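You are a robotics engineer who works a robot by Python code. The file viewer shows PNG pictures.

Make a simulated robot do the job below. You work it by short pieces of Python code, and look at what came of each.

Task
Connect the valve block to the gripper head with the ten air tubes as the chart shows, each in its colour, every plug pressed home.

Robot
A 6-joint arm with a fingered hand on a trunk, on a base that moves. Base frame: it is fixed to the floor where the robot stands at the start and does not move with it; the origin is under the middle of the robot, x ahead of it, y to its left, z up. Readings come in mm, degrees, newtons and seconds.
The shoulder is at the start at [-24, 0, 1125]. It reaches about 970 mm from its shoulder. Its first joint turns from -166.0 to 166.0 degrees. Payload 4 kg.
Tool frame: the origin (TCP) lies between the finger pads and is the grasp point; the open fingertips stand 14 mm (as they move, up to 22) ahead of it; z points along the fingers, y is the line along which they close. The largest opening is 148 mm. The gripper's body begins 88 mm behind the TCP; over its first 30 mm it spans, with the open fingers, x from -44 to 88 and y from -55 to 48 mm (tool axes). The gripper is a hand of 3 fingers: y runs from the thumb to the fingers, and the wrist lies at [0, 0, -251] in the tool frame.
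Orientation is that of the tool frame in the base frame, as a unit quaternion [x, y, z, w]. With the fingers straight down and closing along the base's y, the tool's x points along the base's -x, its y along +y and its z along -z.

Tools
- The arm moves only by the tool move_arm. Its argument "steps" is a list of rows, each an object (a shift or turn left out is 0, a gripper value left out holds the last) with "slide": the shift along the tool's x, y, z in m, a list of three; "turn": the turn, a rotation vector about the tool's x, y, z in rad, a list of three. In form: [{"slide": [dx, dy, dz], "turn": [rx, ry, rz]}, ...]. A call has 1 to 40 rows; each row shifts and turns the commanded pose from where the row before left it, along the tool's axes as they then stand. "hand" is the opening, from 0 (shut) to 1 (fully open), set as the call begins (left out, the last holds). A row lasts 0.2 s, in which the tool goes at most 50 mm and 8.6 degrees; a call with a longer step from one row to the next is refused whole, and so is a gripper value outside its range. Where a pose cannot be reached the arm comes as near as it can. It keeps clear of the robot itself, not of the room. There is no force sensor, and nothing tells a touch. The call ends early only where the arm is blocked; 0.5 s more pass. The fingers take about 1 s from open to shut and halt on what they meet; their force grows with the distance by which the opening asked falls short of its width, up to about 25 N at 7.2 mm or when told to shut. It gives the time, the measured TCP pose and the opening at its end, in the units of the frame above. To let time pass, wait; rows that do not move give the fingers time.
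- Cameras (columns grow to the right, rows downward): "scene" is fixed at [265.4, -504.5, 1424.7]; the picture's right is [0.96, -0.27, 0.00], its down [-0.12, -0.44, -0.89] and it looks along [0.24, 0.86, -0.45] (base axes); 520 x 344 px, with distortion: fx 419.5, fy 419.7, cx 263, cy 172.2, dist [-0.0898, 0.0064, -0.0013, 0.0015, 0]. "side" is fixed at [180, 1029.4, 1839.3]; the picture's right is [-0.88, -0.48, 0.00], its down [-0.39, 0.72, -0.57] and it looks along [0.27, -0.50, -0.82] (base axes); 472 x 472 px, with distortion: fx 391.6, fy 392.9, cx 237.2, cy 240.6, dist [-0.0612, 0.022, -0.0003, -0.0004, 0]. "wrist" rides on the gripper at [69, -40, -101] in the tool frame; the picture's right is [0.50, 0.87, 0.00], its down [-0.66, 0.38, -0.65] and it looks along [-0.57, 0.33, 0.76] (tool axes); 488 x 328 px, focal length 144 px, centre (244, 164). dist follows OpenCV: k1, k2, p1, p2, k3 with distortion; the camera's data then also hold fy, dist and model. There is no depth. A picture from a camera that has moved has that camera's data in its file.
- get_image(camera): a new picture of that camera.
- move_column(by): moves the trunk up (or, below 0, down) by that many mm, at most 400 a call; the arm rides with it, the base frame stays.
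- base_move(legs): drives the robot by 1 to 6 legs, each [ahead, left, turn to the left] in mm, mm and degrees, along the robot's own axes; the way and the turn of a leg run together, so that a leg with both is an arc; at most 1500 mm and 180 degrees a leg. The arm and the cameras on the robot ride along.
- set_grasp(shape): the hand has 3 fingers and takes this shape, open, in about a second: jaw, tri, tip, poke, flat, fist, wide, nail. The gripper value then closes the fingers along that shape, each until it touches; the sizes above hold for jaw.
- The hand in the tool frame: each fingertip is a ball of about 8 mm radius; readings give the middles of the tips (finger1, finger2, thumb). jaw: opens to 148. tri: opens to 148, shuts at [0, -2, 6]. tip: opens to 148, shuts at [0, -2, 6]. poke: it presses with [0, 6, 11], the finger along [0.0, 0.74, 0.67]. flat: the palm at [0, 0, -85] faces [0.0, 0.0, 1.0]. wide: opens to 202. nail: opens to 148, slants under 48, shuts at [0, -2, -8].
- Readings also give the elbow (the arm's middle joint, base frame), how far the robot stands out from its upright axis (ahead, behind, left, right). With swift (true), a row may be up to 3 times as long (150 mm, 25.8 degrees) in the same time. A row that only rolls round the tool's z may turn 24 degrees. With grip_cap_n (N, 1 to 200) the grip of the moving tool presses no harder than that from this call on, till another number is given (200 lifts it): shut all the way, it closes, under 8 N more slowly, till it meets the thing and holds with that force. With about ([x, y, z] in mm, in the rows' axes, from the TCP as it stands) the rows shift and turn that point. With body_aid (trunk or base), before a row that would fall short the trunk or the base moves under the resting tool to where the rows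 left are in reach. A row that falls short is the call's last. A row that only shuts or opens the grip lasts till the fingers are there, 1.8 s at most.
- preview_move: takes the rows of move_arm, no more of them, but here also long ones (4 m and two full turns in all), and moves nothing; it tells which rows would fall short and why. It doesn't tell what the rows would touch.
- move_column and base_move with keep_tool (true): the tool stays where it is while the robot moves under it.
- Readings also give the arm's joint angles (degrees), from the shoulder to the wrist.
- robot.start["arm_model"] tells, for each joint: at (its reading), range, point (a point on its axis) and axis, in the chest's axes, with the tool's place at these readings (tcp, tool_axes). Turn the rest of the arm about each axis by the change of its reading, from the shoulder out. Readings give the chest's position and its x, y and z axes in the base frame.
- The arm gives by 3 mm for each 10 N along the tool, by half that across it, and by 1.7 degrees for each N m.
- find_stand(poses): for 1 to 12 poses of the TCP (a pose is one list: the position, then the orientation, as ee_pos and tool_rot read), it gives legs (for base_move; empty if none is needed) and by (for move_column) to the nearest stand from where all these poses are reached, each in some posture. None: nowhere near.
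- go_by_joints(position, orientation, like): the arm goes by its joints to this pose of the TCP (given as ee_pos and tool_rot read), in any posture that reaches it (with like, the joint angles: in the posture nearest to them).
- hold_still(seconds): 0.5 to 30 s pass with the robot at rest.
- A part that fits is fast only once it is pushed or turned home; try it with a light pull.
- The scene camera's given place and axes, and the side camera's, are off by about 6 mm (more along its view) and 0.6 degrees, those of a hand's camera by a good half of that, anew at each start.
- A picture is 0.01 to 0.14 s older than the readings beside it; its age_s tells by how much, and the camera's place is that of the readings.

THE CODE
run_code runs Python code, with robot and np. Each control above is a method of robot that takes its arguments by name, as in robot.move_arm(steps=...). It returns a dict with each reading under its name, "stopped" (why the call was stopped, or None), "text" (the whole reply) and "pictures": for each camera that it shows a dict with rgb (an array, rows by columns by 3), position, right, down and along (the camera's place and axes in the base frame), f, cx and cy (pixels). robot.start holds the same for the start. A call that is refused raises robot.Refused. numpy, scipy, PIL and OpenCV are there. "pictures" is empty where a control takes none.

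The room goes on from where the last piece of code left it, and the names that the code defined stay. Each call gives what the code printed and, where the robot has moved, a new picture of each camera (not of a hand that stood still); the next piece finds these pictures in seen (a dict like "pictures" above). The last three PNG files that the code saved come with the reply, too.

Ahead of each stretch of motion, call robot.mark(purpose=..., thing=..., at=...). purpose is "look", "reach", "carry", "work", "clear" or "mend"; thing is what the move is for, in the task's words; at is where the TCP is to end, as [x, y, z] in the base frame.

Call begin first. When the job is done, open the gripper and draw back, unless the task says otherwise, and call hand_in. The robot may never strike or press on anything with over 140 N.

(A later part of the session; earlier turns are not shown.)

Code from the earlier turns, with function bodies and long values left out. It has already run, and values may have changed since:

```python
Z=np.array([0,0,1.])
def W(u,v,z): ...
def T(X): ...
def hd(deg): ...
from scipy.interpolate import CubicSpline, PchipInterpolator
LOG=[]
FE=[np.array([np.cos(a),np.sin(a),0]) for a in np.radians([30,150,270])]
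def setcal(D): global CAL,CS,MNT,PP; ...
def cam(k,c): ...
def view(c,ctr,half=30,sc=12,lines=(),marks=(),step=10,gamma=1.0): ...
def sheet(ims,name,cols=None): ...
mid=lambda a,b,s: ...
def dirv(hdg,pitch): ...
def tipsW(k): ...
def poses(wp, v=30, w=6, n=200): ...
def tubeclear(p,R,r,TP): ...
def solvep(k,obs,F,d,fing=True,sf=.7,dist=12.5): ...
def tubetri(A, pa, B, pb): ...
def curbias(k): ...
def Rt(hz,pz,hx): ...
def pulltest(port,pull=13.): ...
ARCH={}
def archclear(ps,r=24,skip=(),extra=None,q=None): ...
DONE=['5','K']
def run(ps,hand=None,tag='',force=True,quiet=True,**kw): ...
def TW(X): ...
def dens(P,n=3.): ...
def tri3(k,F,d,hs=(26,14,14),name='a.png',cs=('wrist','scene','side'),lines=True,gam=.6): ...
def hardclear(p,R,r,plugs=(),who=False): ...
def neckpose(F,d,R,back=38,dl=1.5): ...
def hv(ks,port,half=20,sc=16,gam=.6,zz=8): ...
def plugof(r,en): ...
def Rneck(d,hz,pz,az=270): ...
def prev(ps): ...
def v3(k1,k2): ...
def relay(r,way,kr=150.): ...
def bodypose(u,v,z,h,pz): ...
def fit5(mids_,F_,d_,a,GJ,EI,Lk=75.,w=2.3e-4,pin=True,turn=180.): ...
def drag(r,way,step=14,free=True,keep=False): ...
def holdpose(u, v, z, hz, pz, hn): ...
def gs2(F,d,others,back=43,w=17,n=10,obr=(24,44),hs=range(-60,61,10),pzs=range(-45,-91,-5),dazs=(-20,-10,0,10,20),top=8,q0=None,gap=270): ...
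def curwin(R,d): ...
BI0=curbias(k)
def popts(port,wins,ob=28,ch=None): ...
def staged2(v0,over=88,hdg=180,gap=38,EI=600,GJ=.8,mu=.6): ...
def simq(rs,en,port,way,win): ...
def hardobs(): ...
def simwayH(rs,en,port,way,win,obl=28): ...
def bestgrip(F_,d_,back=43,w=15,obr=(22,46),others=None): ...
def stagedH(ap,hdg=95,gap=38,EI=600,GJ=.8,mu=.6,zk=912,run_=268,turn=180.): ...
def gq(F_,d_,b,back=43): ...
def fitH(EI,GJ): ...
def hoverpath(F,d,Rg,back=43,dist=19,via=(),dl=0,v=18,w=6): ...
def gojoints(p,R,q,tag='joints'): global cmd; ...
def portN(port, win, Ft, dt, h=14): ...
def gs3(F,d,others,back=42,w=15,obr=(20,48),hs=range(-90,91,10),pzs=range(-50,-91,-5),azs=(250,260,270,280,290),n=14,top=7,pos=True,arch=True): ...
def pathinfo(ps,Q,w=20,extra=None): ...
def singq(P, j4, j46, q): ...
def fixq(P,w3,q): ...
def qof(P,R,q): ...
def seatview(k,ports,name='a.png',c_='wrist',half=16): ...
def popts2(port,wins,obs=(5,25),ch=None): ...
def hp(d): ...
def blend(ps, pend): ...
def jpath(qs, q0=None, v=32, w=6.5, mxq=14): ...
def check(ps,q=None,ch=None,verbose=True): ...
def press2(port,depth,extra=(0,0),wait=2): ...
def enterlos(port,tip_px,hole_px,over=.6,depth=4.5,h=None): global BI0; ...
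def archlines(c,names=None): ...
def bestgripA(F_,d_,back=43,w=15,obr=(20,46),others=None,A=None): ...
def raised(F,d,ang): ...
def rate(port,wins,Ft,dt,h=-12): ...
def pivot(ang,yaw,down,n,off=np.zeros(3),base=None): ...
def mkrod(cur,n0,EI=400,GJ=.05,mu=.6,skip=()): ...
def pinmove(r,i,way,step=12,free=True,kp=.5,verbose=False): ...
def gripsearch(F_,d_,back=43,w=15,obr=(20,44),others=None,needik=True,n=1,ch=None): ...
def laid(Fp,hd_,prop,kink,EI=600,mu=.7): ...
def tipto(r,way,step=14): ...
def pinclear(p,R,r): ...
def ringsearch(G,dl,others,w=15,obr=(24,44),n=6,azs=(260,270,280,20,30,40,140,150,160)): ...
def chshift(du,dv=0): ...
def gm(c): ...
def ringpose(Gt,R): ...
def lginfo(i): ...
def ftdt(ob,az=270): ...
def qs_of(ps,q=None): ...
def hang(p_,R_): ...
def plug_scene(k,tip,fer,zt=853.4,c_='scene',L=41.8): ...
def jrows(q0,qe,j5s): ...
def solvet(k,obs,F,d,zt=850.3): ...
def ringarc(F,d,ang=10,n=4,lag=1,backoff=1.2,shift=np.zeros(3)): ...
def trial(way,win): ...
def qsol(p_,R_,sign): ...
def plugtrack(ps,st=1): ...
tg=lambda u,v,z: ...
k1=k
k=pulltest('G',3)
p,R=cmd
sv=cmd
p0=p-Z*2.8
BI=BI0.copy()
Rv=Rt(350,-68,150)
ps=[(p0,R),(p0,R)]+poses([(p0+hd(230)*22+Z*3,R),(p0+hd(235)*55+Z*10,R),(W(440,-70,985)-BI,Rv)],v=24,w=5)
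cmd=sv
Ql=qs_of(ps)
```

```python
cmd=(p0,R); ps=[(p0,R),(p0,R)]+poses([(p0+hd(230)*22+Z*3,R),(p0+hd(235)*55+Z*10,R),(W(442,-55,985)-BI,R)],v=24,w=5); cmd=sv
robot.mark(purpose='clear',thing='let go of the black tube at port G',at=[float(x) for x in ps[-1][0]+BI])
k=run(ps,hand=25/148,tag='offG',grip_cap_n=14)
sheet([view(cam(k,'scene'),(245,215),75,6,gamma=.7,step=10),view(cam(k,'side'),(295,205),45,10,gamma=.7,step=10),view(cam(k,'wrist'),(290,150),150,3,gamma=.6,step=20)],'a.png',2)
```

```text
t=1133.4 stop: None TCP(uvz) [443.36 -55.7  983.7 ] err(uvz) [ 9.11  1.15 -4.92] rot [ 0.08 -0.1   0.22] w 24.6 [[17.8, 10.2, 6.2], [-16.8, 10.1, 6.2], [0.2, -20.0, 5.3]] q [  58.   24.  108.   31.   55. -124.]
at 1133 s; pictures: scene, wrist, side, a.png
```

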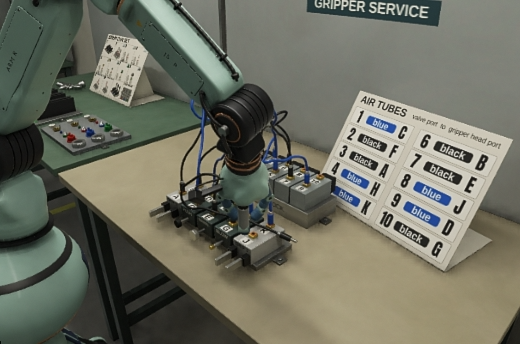

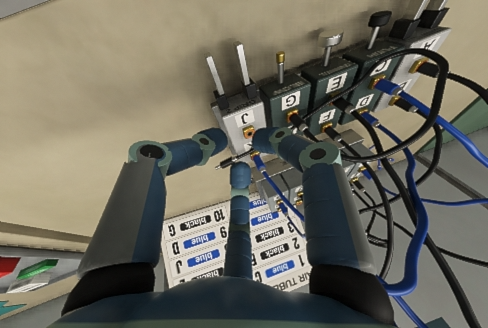

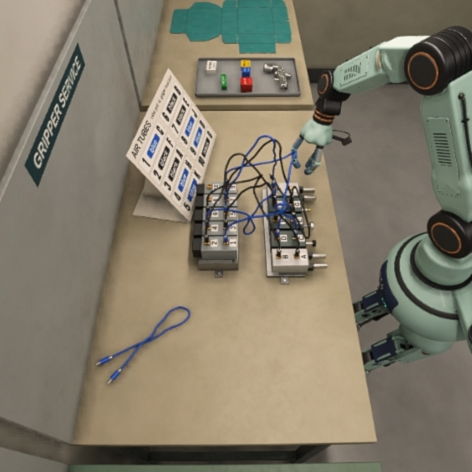

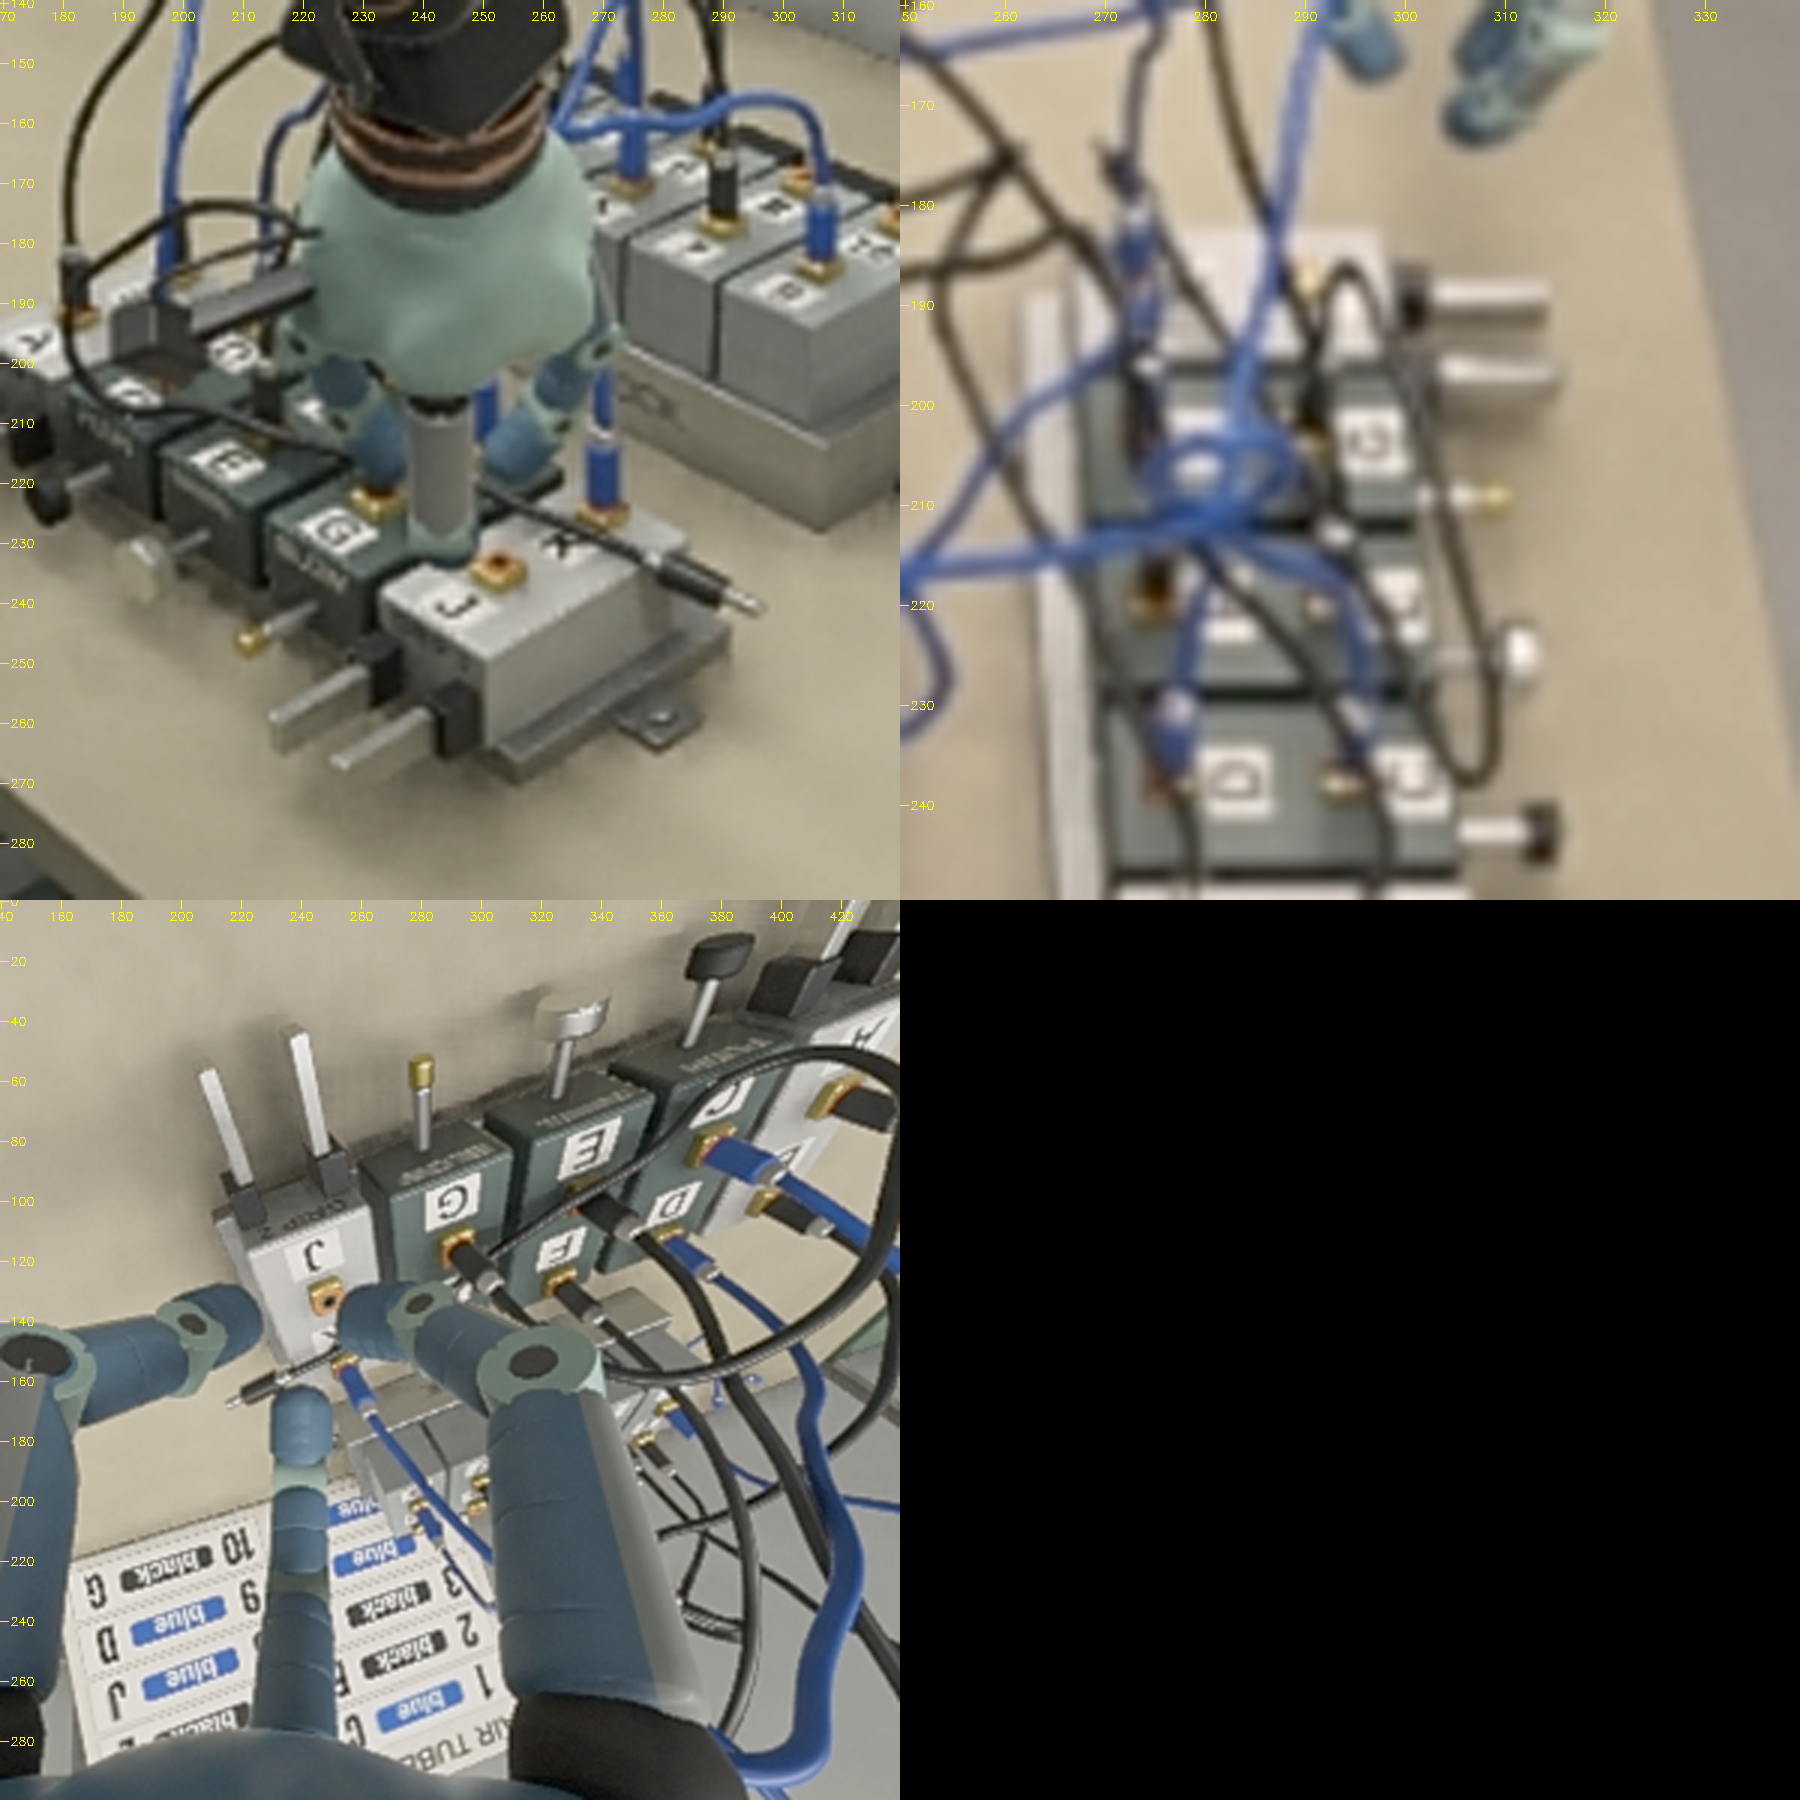

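```python
print(' | '.join(lginfo(i)+' w%.0f'%LOG[i]['r'].get('grip_width',-1) for i in range(150,296)))
d=dirv(290,-12); F=W(538,-88,902)
tri3(k,F,d,hs=(22,16,10))
```

```text
150 open [539, 36, 930] hz263 pz-75 w39 | 151 upH [474, 57, 1058] hz249 pz-82 w39 | 152 preT [482, -86, 936] hz91 pz-66 w26 | 153 atT [501, -74, 922] hz92 pz-66 w26 | 154 cage [501, -74, 922] hz92 pz-66 w0 | 155 tubecarry [569, 278, 942] hz50 pz-66 w0 | 156 base [570, 281, 941] hz50 pz-66 w0 | 157 slide [585, 307, 901] hz50 pz-66 w10 | 158 base [590, 398, 901] hz49 pz-66 w10 | 159 preC [280, 125, 826] hz54 pz-80 w28 | 160 atC [302, 129, 823] hz54 pz-80 w28 | 161 chuck [302, 129, 823] hz54 pz-80 w12 | 162 hover4 [742, 150, 998] hz216 pz-70 w13 | 163 align4 [741, 151, 989] hz221 pz-61 w13 | 164 ins4 [740, 151, 982] hz221 pz-61 w12 | 165 ins4 [738, 149, 978] hz222 pz-75 w12 | 166 ins4 [742, 151, 974] hz222 pz-75 w13 | 167 press4 [742, 151, 967] hz222 pz-75 w13 | 168 pull4 [742, 150, 970] hz221 pz-75 w12 | 169 relax [742, 150, 970] hz222 pz-75 w12 | 170 open [742, 150, 971] hz222 pz-75 w39 | 171 up4 [694, 293, 1064] hz214 pz-86 w39 | 172 base [697, 210, 1064] hz213 pz-86 w39 | 173 nail [698, 208, 1064] hz213 pz-86 w141 | 174 hover4a [855, 237, 865] hz168 pz-90 w32 | 175 downN [852, 241, 850] hz39 pz-90 w33 | 176 shutN [852, 242, 849] hz39 pz-90 w18 | 177 liftN [852, 242, 863] hz68 pz-90 w18 | 178 lift4a [746, 272, 1116] hz269 pz-48 w15 | 179 lift4b [720, 352, 1223] hz288 pz-48 w14 | 180 lift4c [631, 367, 1343] hz288 pz-48 w13 | 181 layA [644, 401, 1051] hz89 pz-86 w13 | 182 base [338, 405, 1051] hz86 pz-86 w13 | 183 layC [256, 339, 869] hz45 pz-63 w12 | 184 layD [260, 333, 844] hz45 pz-63 w13 | 185 jaw [260, 333, 844] hz45 pz-63 w141 | 186 hoverChuck [286, 341, 847] hz236 pz-58 w40 | 187 ontoF [281,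 335, 834] hz236 pz-58 w40 | 188 chuckF [281, 335, 834] hz236 pz-58 w10 | 189 carryF1 [456, 192, 989] hz262 pz-66 w10 | 190 base [455, 197, 990] hz262 pz-66 w0 | 191 base [315, 258, 989] hz262 pz-66 w0 | 192 hoverTube [464, 297, 921] hz113 pz-90 w30 | 193 downTube [464, 304, 896] hz109 pz-90 w30 | 194 shutTube [463, 304, 896] hz106 pz-90 w0 | 195 swingTube [374, 396, 888] hz25 pz-90 w0 | 196 swingTube2 [363, 397, 880] hz1 pz-90 w0 | 197 openTube [364, 397, 925] hz355 pz-90 w41 | 198 hoverChuck [269, 341, 821] hz230 pz-59 w41 | 199 ontoF [268, 335, 810] hz230 pz-59 w41 | 200 chuckF [268, 335, 810] hz230 pz-59 w12 | 201 carryF [536, 93, 961] hz70 pz-62 w11 | 202 alignF [536, 91, 954] hz83 pz-61 w8 | 203 hoverNeck [582, 163, 917] hz268 pz-47 w26 | 204 ontoNeck [578, 154, 906] hz268 pz-47 w17 | 205 shutNeck [578, 155, 906] hz268 pz-47 w0 | 206 carryF [538, 92, 989] hz81 pz-62 w0 | 207 alignF [538, 92, 979] hz82 pz-63 w0 | 208 insF [538, 92, 972] hz82 pz-63 w0 | 209 insF [537, 92, 964] hz81 pz-63 w0 | 210 pressF [536, 93, 957] hz81 pz-63 w0 | 211 pullF [537, 92, 962] hz82 pz-63 w0 | 212 pullF [537, 92, 964] hz82 pz-63 w0 | 213 relax [537, 92, 962] hz82 pz-63 w0 | 214 open [537, 92, 963] hz82 pz-63 w31 | 215 awayF [524, 366, 1121] hz228 pz-90 w31 | 216 base [662, 307, 1121] hz181 pz-90 w31 | 217 hoverNeck [674, 322, 893] hz38 pz-60 w25 | 218 ontoNeck [672, 325, 881] hz38 pz-60 w16 | 219 shutNeck [672, 325, 881] hz38 pz-60 w11 | 220 reopen [672, 325, 881] hz38 pz-60 w17 | 221 ontoNeck [670, 325, 880] hz38 pz-60 w18 | 222 shutNeck [670, 325, 880] hz38 pz-60 w0 | 223 lift2 [668, 326, 919] hz38 pz-60 w0 | 224 to2 [741, 203, 1032] hz217 pz-65 w0 | 225 align2 [742, 203, 1019] hz222 pz-61 w0 | 226 in2 [741, 202, 1015] hz222 pz-61 w0 | 227 slide2 [742, 202, 1015] hz222 pz-61 w0 | 228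 in2b [743, 204, 1013] hz222 pz-61 w0 | 229 in2c [742, 204, 1006] hz222 pz-61 w0 | 230 press2 [742, 204, 998] hz223 pz-61 w0 | 231 pull2 [743, 204, 1004] hz222 pz-61 w0 | 232 pull2b [743, 203, 1008] hz222 pz-61 w0 | 233 pull2c [743, 204, 1017] hz222 pz-61 w0 | 234 clear2 [741, 205, 1022] hz222 pz-61 w0 | 235 align2 [742, 205, 1018] hz220 pz-59 w0 | 236 in2d [742, 205, 1013] hz220 pz-59 w0 | 237 in2e [741, 206, 1003] hz220 pz-59 w0 | 238 press2b [743, 207, 996] hz221 pz-59 w0 | 239 pull2 [743, 206, 1003] hz220 pz-59 w0 | 240 pull2d [744, 206, 1006] hz220 pz-59 w0 | 241 relax2 [743, 206, 1003] hz220 pz-59 w0 | 242 clear2b [742, 207, 1015] hz220 pz-60 w0 | 243 clear2c [742, 207, 1026] hz220 pz-59 w0 | 244 in2f [741, 205, 1012] hz220 pz-59 w0 | 245 press2c [742, 206, 996] hz221 pz-59 w0 | 246 pull2 [744, 206, 1003] hz220 pz-59 w0 | 247 relax [744, 205, 1002] hz220 pz-59 w0 | 248 open [743, 205, 999] hz220 pz-59 w32 | 249 toKink [675, 611, 937] hz264 pz-90 w32 | 250 nail [675, 611, 937] hz268 pz-90 w140 | 251 hoverKink [680, 627, 864] hz269 pz-90 w40 | 252 downK [680, 626, 849] hz267 pz-90 w20 | 253 shutK [680, 626, 850] hz297 pz-90 w2 | 254 liftK [679, 626, 881] hz278 pz-90 w2 | 255 hangK [574, 511, 1175] hz261 pz-90 w2 | 256 carryK [524, 336, 1211] hz301 pz-90 w2 | 257 base [397, 48, 1212] hz268 pz-90 w1 | 258 layK [535, -140, 851] hz4 pz-90 w1 | 259 loosenK [535, -140, 851] hz4 pz-90 w21 | 260 nudgeK [520, -140, 851] hz3 pz-90 w21 | 261 easeK [526, -140, 852] hz15 pz-90 w21 | 262 offK [370, -139, 926] hz182 pz-63 w21 | 263 jaw ? w140 | 264 hoverNeck [309, -134, 869] hz182 pz-56 w31 | 265 ontoNeck [305, -130, 855] hz186 pz-56 w16 | 266 shutNeck [305, -131, 852] hz186 pz-56 w0 | 267 toE [483, 99, 991] hz315 pz-61 w0 | 268 alignE [483, 97, 977] hz308 pz-60 w0 | 269 inE [482,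 95, 972] hz308 pz-60 w0 | 270 rimE [481, 94, 969] hz308 pz-60 w0 | 271 pushE [480, 95, 963] hz309 pz-60 w0 | 272 pushE [483, 99, 958] hz309 pz-60 w0 | 273 pushE [483, 99, 956] hz309 pz-60 w0 | 274 pullE [484, 98, 961] hz308 pz-60 w0 | 275 relaxE [484, 98, 960] hz308 pz-60 w0 | 276 open [485, 97, 959] hz308 pz-60 w30 | 277 offE [440, -63, 1071] hz312 pz-73 w30 | 278 base [537, -148, 1070] hz312 pz-73 w30 | 279 hoverSpan7 [449, -57, 950] hz346 pz-76 w22 | 280 ontoSpan7 [448, -59, 931] hz346 pz-76 w22 | 281 cage7 [449, -59, 931] hz346 pz-76 w9 | 282 stand7 [542, -150, 1009] hz123 pz-64 w7 | 283 slide7a [538, -155, 969] hz123 pz-64 w8 | 284 slide7b [540, -155, 976] hz123 pz-64 w12 | 285 hoverNeck7 [491, -134, 889] hz306 pz-59 w21 | 286 ontoNeck7 [492, -135, 872] hz306 pz-59 w17 | 287 shutNeck7 [492, -135, 872] hz306 pz-59 w0 | 288 carry7a [593, -134, 1061] hz126 pz-68 w0 | 289 to7 [689, 39, 1032] hz135 pz-62 w0 | 290 align7 [691, 40, 1019] hz142 pz-63 w0 | 291 in7 [690, 40, 1013] hz142 pz-63 w0 | 292 push7 [689, 42, 1004] hz141 pz-63 w0 | 293 push7 [689, 41, 995] hz141 pz-63 w0 | 294 push7 [689, 40, 994] hz141 pz-63 w0 | 295 pull7 [689, 41, 1000] hz142 pz-63 w0
wrist {'tip': (215.5, 166.5), 'front': (221.8, 163.5), 'rear': (233.5, 158.0), 'end': (237.0, 156.3)}
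scene {'tip': (294.9, 241.1), 'front': (288.9, 238.3), 'rear': (278.6, 233.6), 'end': (275.7, 232.3)}
side {'tip': (269.4, 174.4), 'front': (271.1, 176.7), 'rear': (274.1, 180.6), 'end': (275.0, 181.7)}
at 1133 s; pictures: a.png
```

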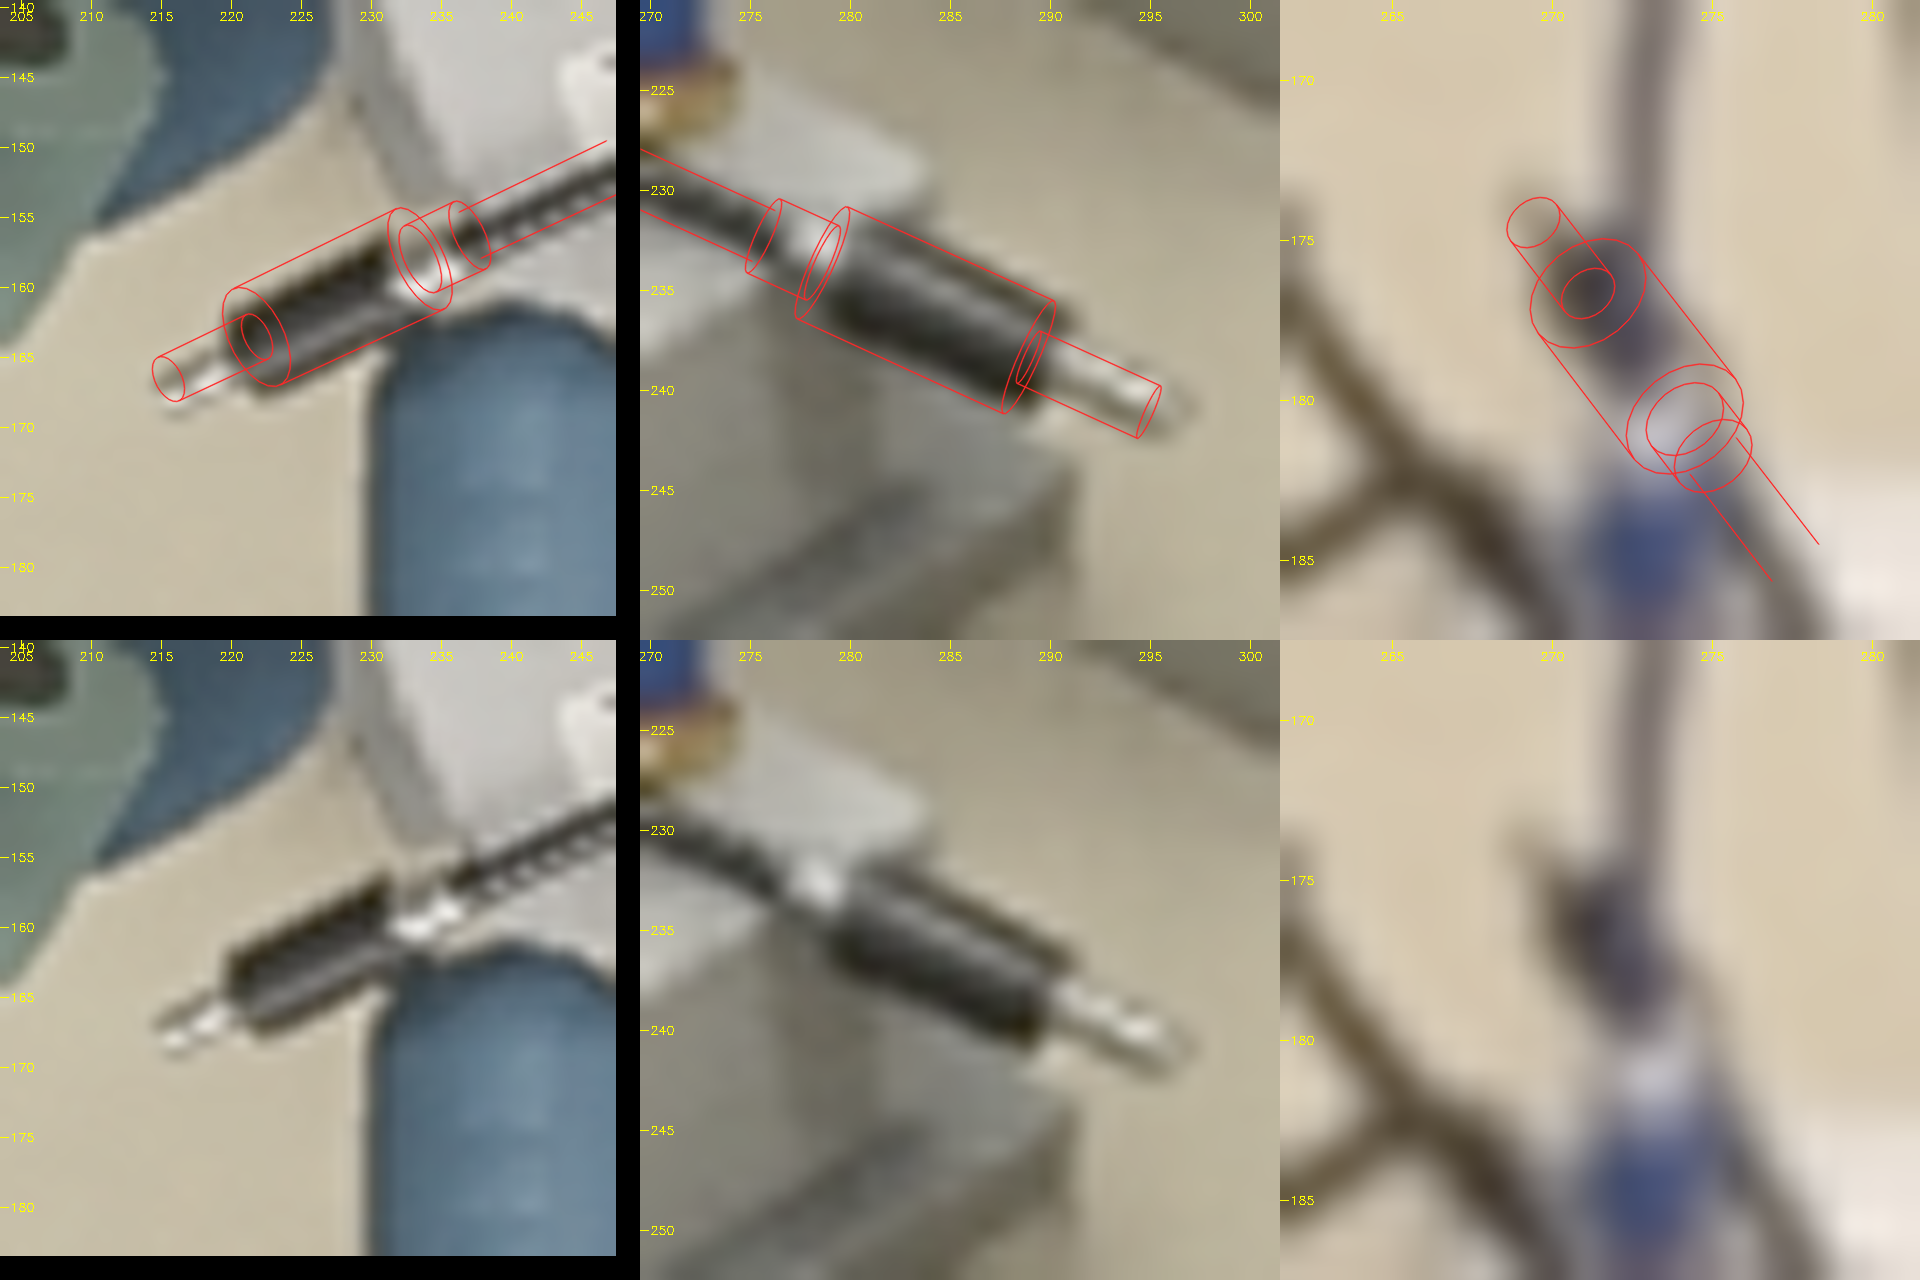

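```python
obs=[('wrist','tip',(215.6,167.3)),('wrist','front',(221.2,164.6)),('wrist','rear',(232,159.4)),('scene','tip',(296.2,241.1)),('scene','front',(289.9,238.6)),('scene','rear',(279.7,234.1)),('side','tip',(269,174),.8),('side','front',(270.8,176.2),.8)]
F,d=solvep(k,obs,F,d,fing=False); print(T(F).round(1),hp(d),T(F-31.3*d).round(1))
LoopG=TW(dens(np.array([[486,32,945],[484,38,985],[474,70,1008],[462,120,1000],[452,170,970],[452,185,945],[462,150,925],[476,96,922],[500,32,920],[520,-25,914]],float),5))
def bsearch(F,d,backs,w,obr,n=12,pzs=range(-25,-91,-5)):
    h_,p_=hp(d); res=[]; A=np.vstack(list(ARCH.values())+[LoopG])[::2]
    for back in backs:
      for dh_ in range(-90,91,10):
        for pz in pzs:
            for az in range(240,301,10):
                R=Rneck(d,h_+dh_,pz,az); ob=np.degrees(np.arccos(d@R[:,2]))
                if not obr[0]<=ob<=obr[1]: continue
                p,_=neckpose(F,d,R,back=back,dl=0); c=hardclear(p,R,8+w/2,DONE,True)
                if c[0]<-2: continue
                H=np.array([p-R[:,2]*z for z in (100,150,200,250)]); a=min(float(tubeclear(p,R,8+w/2,A)),float((np.linalg.norm(H[:,None]-A[None],axis=2).min(1)-[45,40,44,55]).min()))
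                res.append((round(min(c[0],5)+min(a,5)*.15-abs(az-270)*.06-max(0,ob-34)*.25,1),c,round(a),'ob',round(ob),(h_+dh_)%360,pz,az,'back',back))
    res.sort(reverse=True)
    for x in res[:n]: print('  ',x)
bsearch(F,d,(12,15),20,(20,62),n=16)
```

```text
res [-0.5 -0.  -0.2 -0.4 -0.3 -0.8  0.1  0.1  0.7 -0.5 -0.5 -0.8 -0.6  0.5 -0.3  0.1]
[539.6 -89.9 901.8] (295, -15) [526.6 -62.6 909.9]
   (np.float64(-6.4), (0.3, 'head', 'f1.0'), 7, 'ob', 56, 355, -30, 300, 'back', 12)
   (np.float64(-6.8), (-0.3, 'plugK', 'f1.9'), 3, 'ob', 57, 355, -40, 290, 'back', 12)
   (np.float64(-6.8), (-0.7, 'head', 'f0.14'), 6, 'ob', 57, 355, -35, 290, 'back', 12)
   (np.float64(-7.2), (-0.5, 'head', 'f1.0'), 6, 'ob', 56, 355, -30, 300, 'back', 15)
   (np.float64(-7.5), (-0.8, 'rail', 'f0.12'), 9, 'ob', 56, 355, -25, 300, 'back', 12)
   (np.float64(-7.5), (-0.8, 'head', 'f1.0'), 5, 'ob', 57, 355, -35, 300, 'back', 12)
   (np.float64(-7.6), (0.1, 'head', 'f0.6'), -4, 'ob', 60, 335, -70, 260, 'back', 12)
   (np.float64(-7.9), (-1.2, 'plugK', 'f1.9'), 2, 'ob', 57, 355, -40, 290, 'back', 15)
   (np.float64(-8.2), (-1.5, 'rail', 'f0.12'), 8, 'ob', 56, 355, -25, 300, 'back', 15)
   (np.float64(-8.6), (-1.8, 'head', 'f1.0'), 4, 'ob', 57, 355, -35, 300, 'back', 15)
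   (np.float64(-8.9), (-1.9, 'head', 'f1.0'), 4, 'ob', 57, 355, -40, 300, 'back', 12)
   (np.float64(-9.3), (-0.7, 'head', 'f1.2'), -14, 'ob', 58, 325, -70, 260, 'back', 12)
   (np.float64(-9.3), (-2.0, 'plugK', 'f1.10'), -6, 'ob', 60, 345, -65, 270, 'back', 12)
   (np.float64(-9.7), (-1.8, 'head', 'f0.6'), -5, 'ob', 60, 335, -70, 260, 'back', 15)
   (np.float64(-10.2), (-0.7, 'head', 'f0.5'), -12, 'ob', 60, 305, -75, 250, 'back', 12)
   (np.float64(-10.3), (-1.2, 'head', 'f0.5'), -8, 'ob', 61, 315, -75, 250, 'back', 12)
at 1133 s; pictures: none, as the robot has not moved
```

```python
print(' | '.join(lginfo(i)+' w%.0f'%LOG[i]['r'].get('grip_width',-1) for i in range(0,150)))
```

```text
0 start [296, -179, 1222] hz337 pz-90 w148 | 1 way1 [383, -159, 1057] hz207 pz-63 w41 | 2 pre1 [462, -142, 912] hz196 pz-40 w30 | 3 down1 [457, -139, 873] hz196 pz-40 w27 | 4 down2 [456, -141, 869] hz196 pz-40 w27 | 5 close [456, -140, 868] hz196 pz-40 w5 | 6 reopen [456, -141, 870] hz196 pz-40 w23 | 7 pinch [456, -141, 866] hz196 pz-40 w13 | 8 lift [456, -141, 881] hz196 pz-40 w13 | 9 carry [625, 11, 1033] hz351 pz-79 w10 | 10 base [626, 12, 1033] hz351 pz-79 w10 | 11 preB [500, -163, 890] hz196 pz-40 w26 | 12 downB [501, -163, 870] hz196 pz-40 w26 | 13 pinch [501, -163, 868] hz196 pz-40 w16 | 14 reopen [501, -164, 868] hz196 pz-40 w22 | 15 pinch [501, -164, 867] hz196 pz-40 w20 | 16 lift [501, -164, 896] hz196 pz-40 w20 | 17 raise [561, -200, 1148] hz356 pz-71 w11 | 18 preB [495, -166, 882] hz192 pz-40 w21 | 19 downB [498, -163, 872] hz195 pz-40 w21 | 20 pinch [498, -164, 872] hz195 pz-40 w15 | 21 preB [496, -164, 880] hz195 pz-40 w25 | 22 downB [496, -161, 869] hz192 pz-40 w19 | 23 pinch [496, -162, 869] hz192 pz-40 w16 | 24 raise [501, -162, 918] hz192 pz-44 w15 | 25 raise [520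, -167, 978] hz195 pz-72 w11 | 26 preB [490, -166, 874] hz190 pz-77 w22 | 27 presstip [488, -164, 867] hz191 pz-77 w22 | 28 pinch [488, -164, 867] hz190 pz-77 w15 | 29 preB [507, -161, 879] hz191 pz-40 w26 | 30 downB ? w20 | 31 pinch ? w17 | 32 slide [295, -200, 870] hz184 pz-40 w11 | 33 up ? w11 | 34 nail ? w139 | 35 nail24 [476, -167, 917] hz282 pz-90 w27 | 36 downN [469, -169, 852] hz14 pz-90 w32 | 37 downN [469, -167, 851] hz15 pz-90 w32 | 38 shutN [469, -167, 850] hz14 pz-90 w16 | 39 slide [404, -187, 859] hz36 pz-90 w16 | 40 slide [291, -208, 853] hz82 pz-90 w16 | 41 set ? w16 | 42 release [293, -208, 850] hz139 pz-90 w38 | 43 up [316, -209, 925] hz179 pz-63 w38 | 44 jaw ? w144 | 45 preC [302, -214, 879] hz190 pz-50 w24 | 46 downC [305, -215, 857] hz190 pz-50 w24 | 47 grip [305, -215, 856] hz189 pz-50 w12 | 48 raise [333, -211, 1061] hz197 pz-58 w12 | 49 raise [347, -194, 1318] hz225 pz-70 w9 | 50 wait [347, -194, 1318] hz225 pz-70 w0 | 51 nail ? w136 | 52 preN [408, -323, 874] hz251 pz-90 w34 | 53 downN ? w34 | 54 shutN ? w18 | 55 pull [595, -201, 895] hz221 pz-90 w0 | 56 preN [496, -278, 852] hz349 pz-90 w33 | 57 downN [498, -277, 850] hz356 pz-90 w34 | 58 shutN [498, -277, 849] hz5 pz-90 w16 | 59 lift [498, -278, 877] hz359 pz-90 w15 | 60 R1 out 1 [477, -319, 1174] hz62 pz-48 w13 | 61 R1 out 2 [501, -279, 1343] hz62 pz-38 w14 | 62 R1 lay [388, -341, 964] hz142 pz-65 w14 | 63 R1 edge ? w14 | 64 R1 rel [274, -306, 880] hz164 pz-90 w43 | 65 jaw [274, -305, 880] hz156 pz-90 w145 | 66 preC [265, -323, 825] hz106 pz-44 w32 | 67 atC [282, -314, 818] hz106 pz-44 w33 | 68 chuck [281, -314, 818] hz106 pz-44 w12 | 69 hoverK [536, -30, 958] hz305 pz-68 w12 | 70 alignK [537, -30, 951] hz314 pz-64 w11 | 71 insK [536, -30, 946] hz314 pz-63 w10 | 72 alignK [536, -29, 950] hz328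 pz-68 w10 | 73 insK [537, -31, 946] hz333 pz-70 w10 | 74 insK [538, -32, 939] hz333 pz-70 w9 | 75 insK [537, -31, 932] hz334 pz-70 w11 | 76 pressK [537, -31, 932] hz334 pz-69 w11 | 77 pullK [538, -32, 935] hz333 pz-70 w10 | 78 pullK [538, -31, 936] hz333 pz-70 w9 | 79 relax ? w9 | 80 relK [525, -13, 1007] hz334 pz-70 w41 | 81 preX [499, -149, 878] hz306 pz-90 w32 | 82 downX [496, -150, 866] hz317 pz-90 w32 | 83 shutX [496, -150, 866] hz25 pz-90 w15 | 84 edgeB [249, -238, 875] hz246 pz-90 w14 | 85 low ? w14 | 86 relB [251, -245, 852] hz241 pz-90 w39 | 87 wait [251, -245, 852] hz241 pz-90 w39 | 88 base [251, -247, 851] hz111 pz-90 w39 | 89 lookB [244, -231, 801] hz352 pz-72 w39 | 90 preB [308, -159, 726] hz335 pz-56 w34 | 91 atB [322, -168, 692] hz335 pz-56 w34 | 92 chuckB [321, -168, 693] hz335 pz-56 w10 | 93 hover5 [688, 93, 997] hz118 pz-72 w9 | 94 align5 [689, 93, 988] hz137 pz-73 w9 | 95 ins5 [688, 94, 983] hz137 pz-73 w9 | 96 press5 [688, 92, 969] hz136 pz-73 w9 | 97 pull5 [688, 94, 971] hz137 pz-73 w8 | 98 relax ? w8 | 99 rel5 [664, -109, 1037] hz339 pz-90 w36 | 100 preX [516, -228, 878] hz42 pz-90 w32 | 101 downX ? w32 | 102 shutX [516, -228, 865] hz33 pz-90 w14 | 103 edgeA [270, -273, 865] hz79 pz-90 w13 | 104 low ? w12 | 105 relE [271, -273, 849] hz96 pz-90 w43 | 106 preC [276, -268, 854] hz126 pz-43 w43 | 107 atC [287, -262, 842] hz126 pz-43 w28 | 108 chuck [286, -263, 842] hz126 pz-43 w10 | 109 liftA [444, -18, 1173] hz170 pz-90 w0 | 110 preX [456, -272, 879] hz119 pz-90 w32 | 111 downX ? w33 | 112 shutX [459, -271, 865] hz134 pz-90 w16 | 113 edge [270, -199, 864] hz109 pz-90 w16 | 114 low ? w13 | 115 relE [271, -199, 848] hz108 pz-90 w43 | 116 preC [270, -186, 829] hz104 pz-47 w43 | 117 atC [288, -187, 831] hz104 pz-47 w29 | 118 chuck [288, -186, 831] hz104 pz-47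 w10 | 119 hoverH [541, 37, 961] hz258 pz-71 w10 | 120 alignH [540, 38, 952] hz262 pz-60 w9 | 121 insH [540, 40, 943] hz262 pz-57 w0 | 122 up [458, 62, 1003] hz301 pz-68 w34 | 123 preX [624, -170, 878] hz95 pz-90 w31 | 124 downX ? w31 | 125 shutX [626, -169, 865] hz46 pz-90 w14 | 126 edge [274, -348, 866] hz79 pz-90 w11 | 127 up ? w73 | 128 nail ? w141 | 129 preN [634, -170, 866] hz80 pz-90 w32 | 130 downN ? w32 | 131 shutN [631, -171, 850] hz88 pz-90 w16 | 132 liftN [630, -172, 866] hz80 pz-90 w16 | 133 edge [276, -347, 854] hz97 pz-90 w11 | 134 relE [301, -347, 892] hz179 pz-72 w42 | 135 jaw [301, -347, 892] hz179 pz-72 w143 | 136 preC [291, -346, 875] hz200 pz-50 w30 | 137 atC [283, -345, 843] hz199 pz-55 w30 | 138 chuck0 [283, -345, 843] hz199 pz-55 w11 | 139 pullout [267, -349, 828] hz196 pz-46 w11 | 140 hoverH [539, 35, 957] hz262 pz-68 w10 | 141 alignH [540, 36, 948] hz264 pz-65 w10 | 142 insH [539, 37, 944] hz264 pz-65 w11 | 143 unload [539, 35, 946] hz264 pz-65 w11 | 144 insH [541, 33, 943] hz264 pz-65 w11 | 145 insH [539, 36, 938] hz264 pz-65 w11 | 146 insH [540, 34, 936] hz263 pz-74 w11 | 147 pressH [540, 36, 929] hz264 pz-74 w12 | 148 pullH [539, 36, 930] hz263 pz-75 w9 | 149 relax [539, 36, 930] hz263 pz-75 w9
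at 1133 s; pictures: none, as the robot has not moved
```

```python
cs_,cw_,cd=cam(k,'scene'),cam(k,'wrist'),cam(k,'side')
Lp=tubetri(cs_,[(219,176),(205,173.5),(190,180),(181,190),(180.5,200),(187,207),(200,208),(213,212)],cd,[(292,191),(294,186),(297,190),(301,202),(305,215),(308.5,228),(308.5,235),(306.5,238),(303,234),(299,224),(294,214),(289,206)])
```

```text
(219, 176) [ 483.   68. 1013.] 0.1
(205, 173.5) [496. 135. 991.] 0.1
(190, 180) [461. 147. 982.] 0.1
(181, 190) [459. 185. 942.] 0.0
(180.5, 200) [444. 169. 928.] 1.5
(187, 207) [443. 143. 920.] 0.1
(200, 208) [450. 101. 933.] 0.1
(213, 212) [457.  62. 937.] 0.0
at 1133 s; pictures: none, as the robot has not moved
```

```python
E0=T(F+14*d)
cur=np.array([[486,32,899.6],[486,32,945],[483,42,985],[475,72,1008],[465,115,1000],[455,160,975],[448,180,945],[446,160,924],[462,125,922],[476,96,922],[498,32,921],[519,-30,915],[526.6,-62.6,910],E0],float)
def mk10(nh,GJ=.8,EI=680):
    r=mkrod(cur,T(hd(100)),EI=EI,GJ=GJ); print('len',np.linalg.norm(np.diff(cur,axis=0),axis=1).sum().round(),r.L.sum().round())
    hard=[]
    for n in DONE:
        if n=='G': continue
        t=T(PP[n]); hard+=[[t[0],t[1],t[2]+z_,7.5] for z_ in range(0,40,4)]
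    for n in ('7E','5K','4H','9D'):
        A=T(ARCH[n]); hard+=[list(a)+[4.5] for a in A if a[2]<1030 and a[0]<560]
    r.hand=np.array(hard)
    r.grip(0,5000.); C,Re,kr=r.ends[0]; X0=r.X()
    # clamp the fitted plug upright, turned by the twist it got in the hand
    for t in np.linspace(0,1,8)[1:]:
        a=100+(nh-100)*t; n_=T(hd(a)); r.ends[0]=(T(PP['G'])+[0,0,14],np.stack([n_,np.cross(Z,n_),Z],1),5000.)
        def pinf(X,G_,K): G_[-2]+=.05*(X[-2]-X0[-2]); K[-2]+=.05*np.eye(3)
        r.relax(8,extra=pinf)
    for _ in range(8): r.relax(8,extra=pinf)
    print(r.X()[2::2].round().astype(int).tolist()); return r
r10=mk10(-46)
r_=r10.copy()
for _ in range(15): r_.relax(8)
print('free',r_.X()[-1].round(),r_.X()[14].round())
```

```text
len 572.0 580.0
[[487, 33, 964], [491, 49, 998], [494, 82, 1014], [490, 118, 1006], [478, 145, 982], [461, 165, 955], [458, 166, 920], [469, 134, 910], [478, 98, 916], [488, 62, 918], [499, 26, 916], [510, -10, 914], [521, -46, 910], [540, -107, 902]]
free [ 537. -105.  892.] [458. 167. 919.]
at 1133 s; pictures: none, as the robot has not moved
```

```python
def pin1(r,way,step=12,kp=.3,free=True,show=True):
    r=r.copy(); X=r.X(); c0=X[-1]-(X[-1]-X[-2])*20/45.3; e=(X[-1]-X[-2])/45.3; h0,p0=hp(TW(e))
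    P=np.array([list(c0)+[h0,p0]]+[list(w) for w in way],float); t=np.r_[0,np.cumsum(np.linalg.norm(np.diff(P,axis=0),axis=1))]; Q=PchipInterpolator(t,P)(np.linspace(0,t[-1],int(t[-1]/step)+2))
    r.grip(1,1500.); C,Re,_=r.ends[1]; R0=np.stack([e,T(hd(h0+90)),np.cross(e,T(hd(h0+90)))],1); tr=[]
    for q in list(Q)+[Q[-1]]*2:
        e=T(dirv(q[3],q[4])); R1=np.stack([e,T(hd(q[3]+90)),np.cross(e,T(hd(q[3]+90)))],1); r.ends[1]=(q[:3]-8*e,R1@R0.T@Re,1500.); r.relax(12); tr.append(np.linalg.norm(r.M[1][1]))
    X=r.X(); print(way[-1],'held: F %.2f'%tr[-1],'kink',X[14].round(),X[4:26:4].round().astype(int).tolist())
    if free:
        del r.ends[1]
        for _ in range(30): r.relax(8)
        F_,d_=plugof(r,1); X=r.X(); print('      ->',T(F_).round(),hp(d_),'kink',X[14].round(),X[4:26:4].round().astype(int).tolist(),'step %.2f'%r.step)
    return r
res={}
for nm,way in {'a':[(560,-130,900,295,-15),(580,-175,862,295,-15)],'b':[(560,-130,915,295,-15),(600,-215,900,297,-15),(615,-245,862,297,-15)],'c':[(555,-125,950,295,-15),(580,-190,990,297,-25),(610,-245,930,300,-25),(600,-200,865,300,-25)],'d':[(560,-120,925,300,-15),(620,-160,920,320,-15),(670,-190,865,320,-15)]}.items(): res[nm]=pin1(r10,way)
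```

```text
(580, -175, 862, 295, -15) held: F 0.09 kink [644.  57. 903.] [[514, 28, 992], [585, 28, 985], [639, 50, 938], [619, 35, 889], [579, -28, 893], [560, -99, 881]]
      -> [ 585. -183.  854.] (265, -3) kink [647.  75. 897.] [[516, 32, 990], [587, 40, 978], [637, 69, 931], [634, 47, 879], [608, -23, 874], [594, -96, 861]] step 0.00
(615, -245, 862, 297, -15) held: F 0.09 kink [645.  -4. 903.] [[512, 18, 991], [579, -7, 984], [637, -5, 938], [624, -28, 889], [594, -96, 892], [589, -170, 881]]
      -> [ 617. -249.  854.] (280, -3) kink [646.   6. 899.] [[513, 18, 990], [580, -7, 980], [638, 0, 933], [627, -17, 880], [604, -88, 875], [603, -162, 861]] step 0.00
(600, -200, 865, 300, -25) held: F 0.08 kink [669.   3. 962.] [[509, 21, 994], [577, -1, 1009], [650, -2, 991], [645, -9, 938], [596, -63, 924], [576, -130, 898]]
      -> [ 602. -206.  856.] (274, -14) kink [667.  21. 962.] [[508, 22, 995], [577, 5, 1011], [648, 13, 991], [647, 6, 936], [610, -54, 912], [598, -122, 881]] step 0.00
(670, -190, 865, 320, -15) held: F 0.09 kink [645.  45. 901.] [[514, 26, 991], [586, 22, 984], [639, 42, 935], [629, 17, 887], [611, -55, 893], [621, -129, 884]]
      -> [ 676. -188.  854.] (288, -3) kink [647.  74. 896.] [[517, 31, 989], [588, 38, 977], [637, 68, 930], [641, 43, 878], [638, -31, 874], [651, -104, 861]] step 0.00
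at 1133 s; pictures: none, as the robot has not moved
```

```python
r11=r10.copy(); r11.hand=r10.hand.copy(); r11.hand[:,3]=np.maximum(r11.hand[:,3],8)
for _ in range(6): r11.relax(8)
C0_=T(F-6*d); print(C0_)
for L_,dz in ((35,-10),(55,-22),(75,-35),(95,-42)):
    c=C0_+T(hd(295))*L_+[0,0,dz]; res[L_]=pin1(r11,[(round(c[0]),round(c[1]),round(c[2]),295,-25)],step=7)
```

```text
[537.13 -84.69 903.37]
(552, -116, 893, 295, -25) held: F 0.19 kink [468. 132. 916.] [[490, 43, 1000], [498, 109, 1011], [475, 142, 950], [478, 98, 911], [501, 28, 924], [523, -44, 919]]
      -> [ 537. -106.  882.] (286, -24) kink [463. 150. 918.] [[491, 46, 999], [495, 113, 1009], [469, 154, 953], [473, 116, 910], [494, 45, 921], [515, -27, 913]] step 0.01
(560, -135, 881, 295, -25) held: F 0.18 kink [529. 121. 916.] [[486, 44, 1000], [513, 104, 1016], [528, 132, 950], [529, 85, 912], [527, 11, 922], [534, -63, 910]]
      -> [ 531. -119.  864.] (272, -33) kink [532. 140. 917.] [[487, 46, 999], [511, 108, 1013], [526, 147, 952], [532, 104, 913], [527, 30, 923], [529, -44, 908]] step 0.59
(569, -153, 868, 295, -25) held: F 0.26 kink [531. 101. 912.] [[484, 45, 1000], [516, 101, 1014], [533, 117, 944], [529, 65, 911], [530, -10, 915], [542, -82, 899]]
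      -> [ 560. -153.  859.] (289, -25) kink [531. 105. 914.] [[485, 45, 1000], [516, 101, 1015], [533, 119, 946], [529, 68, 912], [528, -6, 917], [537, -78, 897]] step 0.51
(577, -171, 861, 295, -25) held: F 0.28 kink [539.  81. 912.] [[494, 37, 1001], [548, 73, 1011], [556, 91, 942], [530, 46, 909], [536, -28, 910], [550, -100, 892]]
      -> [ 574. -172.  858.] (293, -21) kink [545.  82. 910.] [[495, 40, 1000], [551, 74, 1008], [564, 91, 939], [530, 49, 911], [531, -26, 913], [544, -96, 891]] step 1.30
at 1133 s; pictures: none, as the robot has not moved
```

```python
for Fq,hq,pq in (((540,-108,882),288,-27),((546,-122,872),290,-31),((555,-140,862),292,-33),((566,-160,859),293,-26)):
    print(Fq); dq=dirv(hq,pq)
    for x in gripsearch(W(*Fq),dq,back=43,w=15,obr=(20,44),n=3): print('   ',x)
```

```text
(540, -108, 882)
(546, -122, 872)
    (-5.1, 0.9, 'head', 99, -10, 44, 290, -75, 255, 493)
    (-10.6, -1.2, 'head', 99, -16, 39, 290, -70, 255, 475)
    (-11.0, -0.6, 'head', 99, -17, 42, 320, -70, 270, 463)
(555, -140, 862)
    (8.4, 11.1, 'head', 99, 13, 42, 337, -65, 270, 469)
    (8.0, 11.1, 'head', 99, 17, 38, 337, -55, 285, 436)
    (7.6, 10.4, 'head', 99, 15, 40, 337, -60, 285, 452)
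(566, -160, 859)
    (9.3, 9.3, 'table', 99, 8, 33, 323, -50, 270, 429)
    (8.7, 9.9, 'table', 99, 8, 33, 323, -50, 285, 429)
    (8.1, 10.3, 'table', 99, 30, 44, 338, -55, 270, 457)
at 1133 s; pictures: none, as the robot has not moved
```

```python
print(FE); BI=curbias(k)
Rp=Rt(115,-80,175); lat=hd(25)
def pinchpose(F,d,R,back,off):
    # single finger on the +lat side: the axis lies 'off' from the ring's middle toward the two fingers
    lat=np.cross(R[:,2],d); lat/=np.linalg.norm(lat); e=[R@f for f in FE]; j=int(np.argmax([abs(x@lat) for x in e])); return F-back*d-e[j]*off*(-1)*(-1)-6*R[:,2]+0*lat,e[j]
for off in (0,):
    pp_,ej=pinchpose(F,d,Rp,7,0)
print(hp(ej))
for back in (5,7,9):
    pp_=F-back*d-ej*3.5-6*Rp[:,2]-Z*1.0
    for w_ in (28,17):
        tips=pp_+np.array([f*(8+w_/2)+[0,0,6] for f in FE])@Rp.T; q=tips-F
        print(back,w_,hardclear(pp_,Rp,8+w_/2,DONE,True),'along',(q@d).round(1),'dist',np.linalg.norm(q-np.outer(q@d,d),axis=1).round(1),archclear([(pp_,Rp)],8+w_/2))
```

```text
[array([0.87, 0.5 , 0.  ]), array([-0.87,  0.5 ,  0.  ]), array([-0., -1.,  0.])]
(25, 0)
5 28 (7.2, 'head', 'f0.2') along [-23.8  -4.6  14.1] dist [14.6 18.5 14.7] [33]
5 17 (9.9, 'head', 'f0.2') along [-19.1  -4.6   9.4] dist [11.9 13.  11.9] [33]
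7 28 (5.8, 'head', 'f0.1') along [-25.8  -6.6  12.1] dist [14.6 18.5 14.7] [32]
7 17 (8.3, 'head', 'f0.2') along [-21.1  -6.6   7.4] dist [11.9 13.  11.9] [32]
9 28 (4.2, 'head', 'f0.1') along [-27.8  -8.6  10.1] dist [14.6 18.5 14.7] [30]
9 17 (6.9, 'head', 'f0.2') along [-23.1  -8.6   5.4] dist [11.9 13.  11.9] [30]
at 1133 s; pictures: none, as the robot has not moved
```

```python
pp_=F-7*d-ej*3.0-6*Rp[:,2]-Z*1.0; ph=pp_-Rp[:,2]*22
ps=poses([(W(490,-98,965)-BI,mid(cmd[1],Rp,.6)),(ph-BI,Rp)],v=24,w=5); Ql=qs_of(ps); print(Ql[-1].round()); pathinfo(ps,Ql,w=34); 
robot.mark(purpose='reach',thing='second plug of the black tube 10-G',at=[float(x) for x in pp_])
k=run(ps,hand=34/148,tag='hoverX10'); tri3(k,F,d,hs=(26,16,10),cs=('wrist','scene'))
```

```text
[  45.   40.   82.   10.   62. -135.]
rows 11 hard [59, 61, 62, 59, 55, 52, 46, 39, 29, 22, 19]
tubes [42, 44, 47, 50, 52, 53, 48, 44, 41, 39, 36]
tcp [[447, -61, 983], [462, -82, 979], [479, -96, 971], [500, -98, 959], [524, -94, 940], [536, -89, 930]]
t=1135.9 stop: None TCP(uvz) [535.69 -91.23 931.4 ] err(uvz) [ 8.97 -0.4  -3.77] rot [-0.05  0.06  0.15] w 33.6 [[21.7, 12.4, 6.5], [-20.9, 11.8, 5.9], [0.0, -24.3, 5.6]] q [  45.   40.   82.   10.   62. -135.]
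wrist {'tip': (220.3, 140.8), 'front': (234.0, 141.4), 'rear': (258.1, 142.6), 'end': (265.1, 142.9)}
scene {'tip': (296.2, 241.1), 'front': (290.1, 238.5), 'rear': (279.5, 233.9), 'end': (276.5, 232.5)}
at 1136 s; pictures: scene, wrist, side, a.png
```

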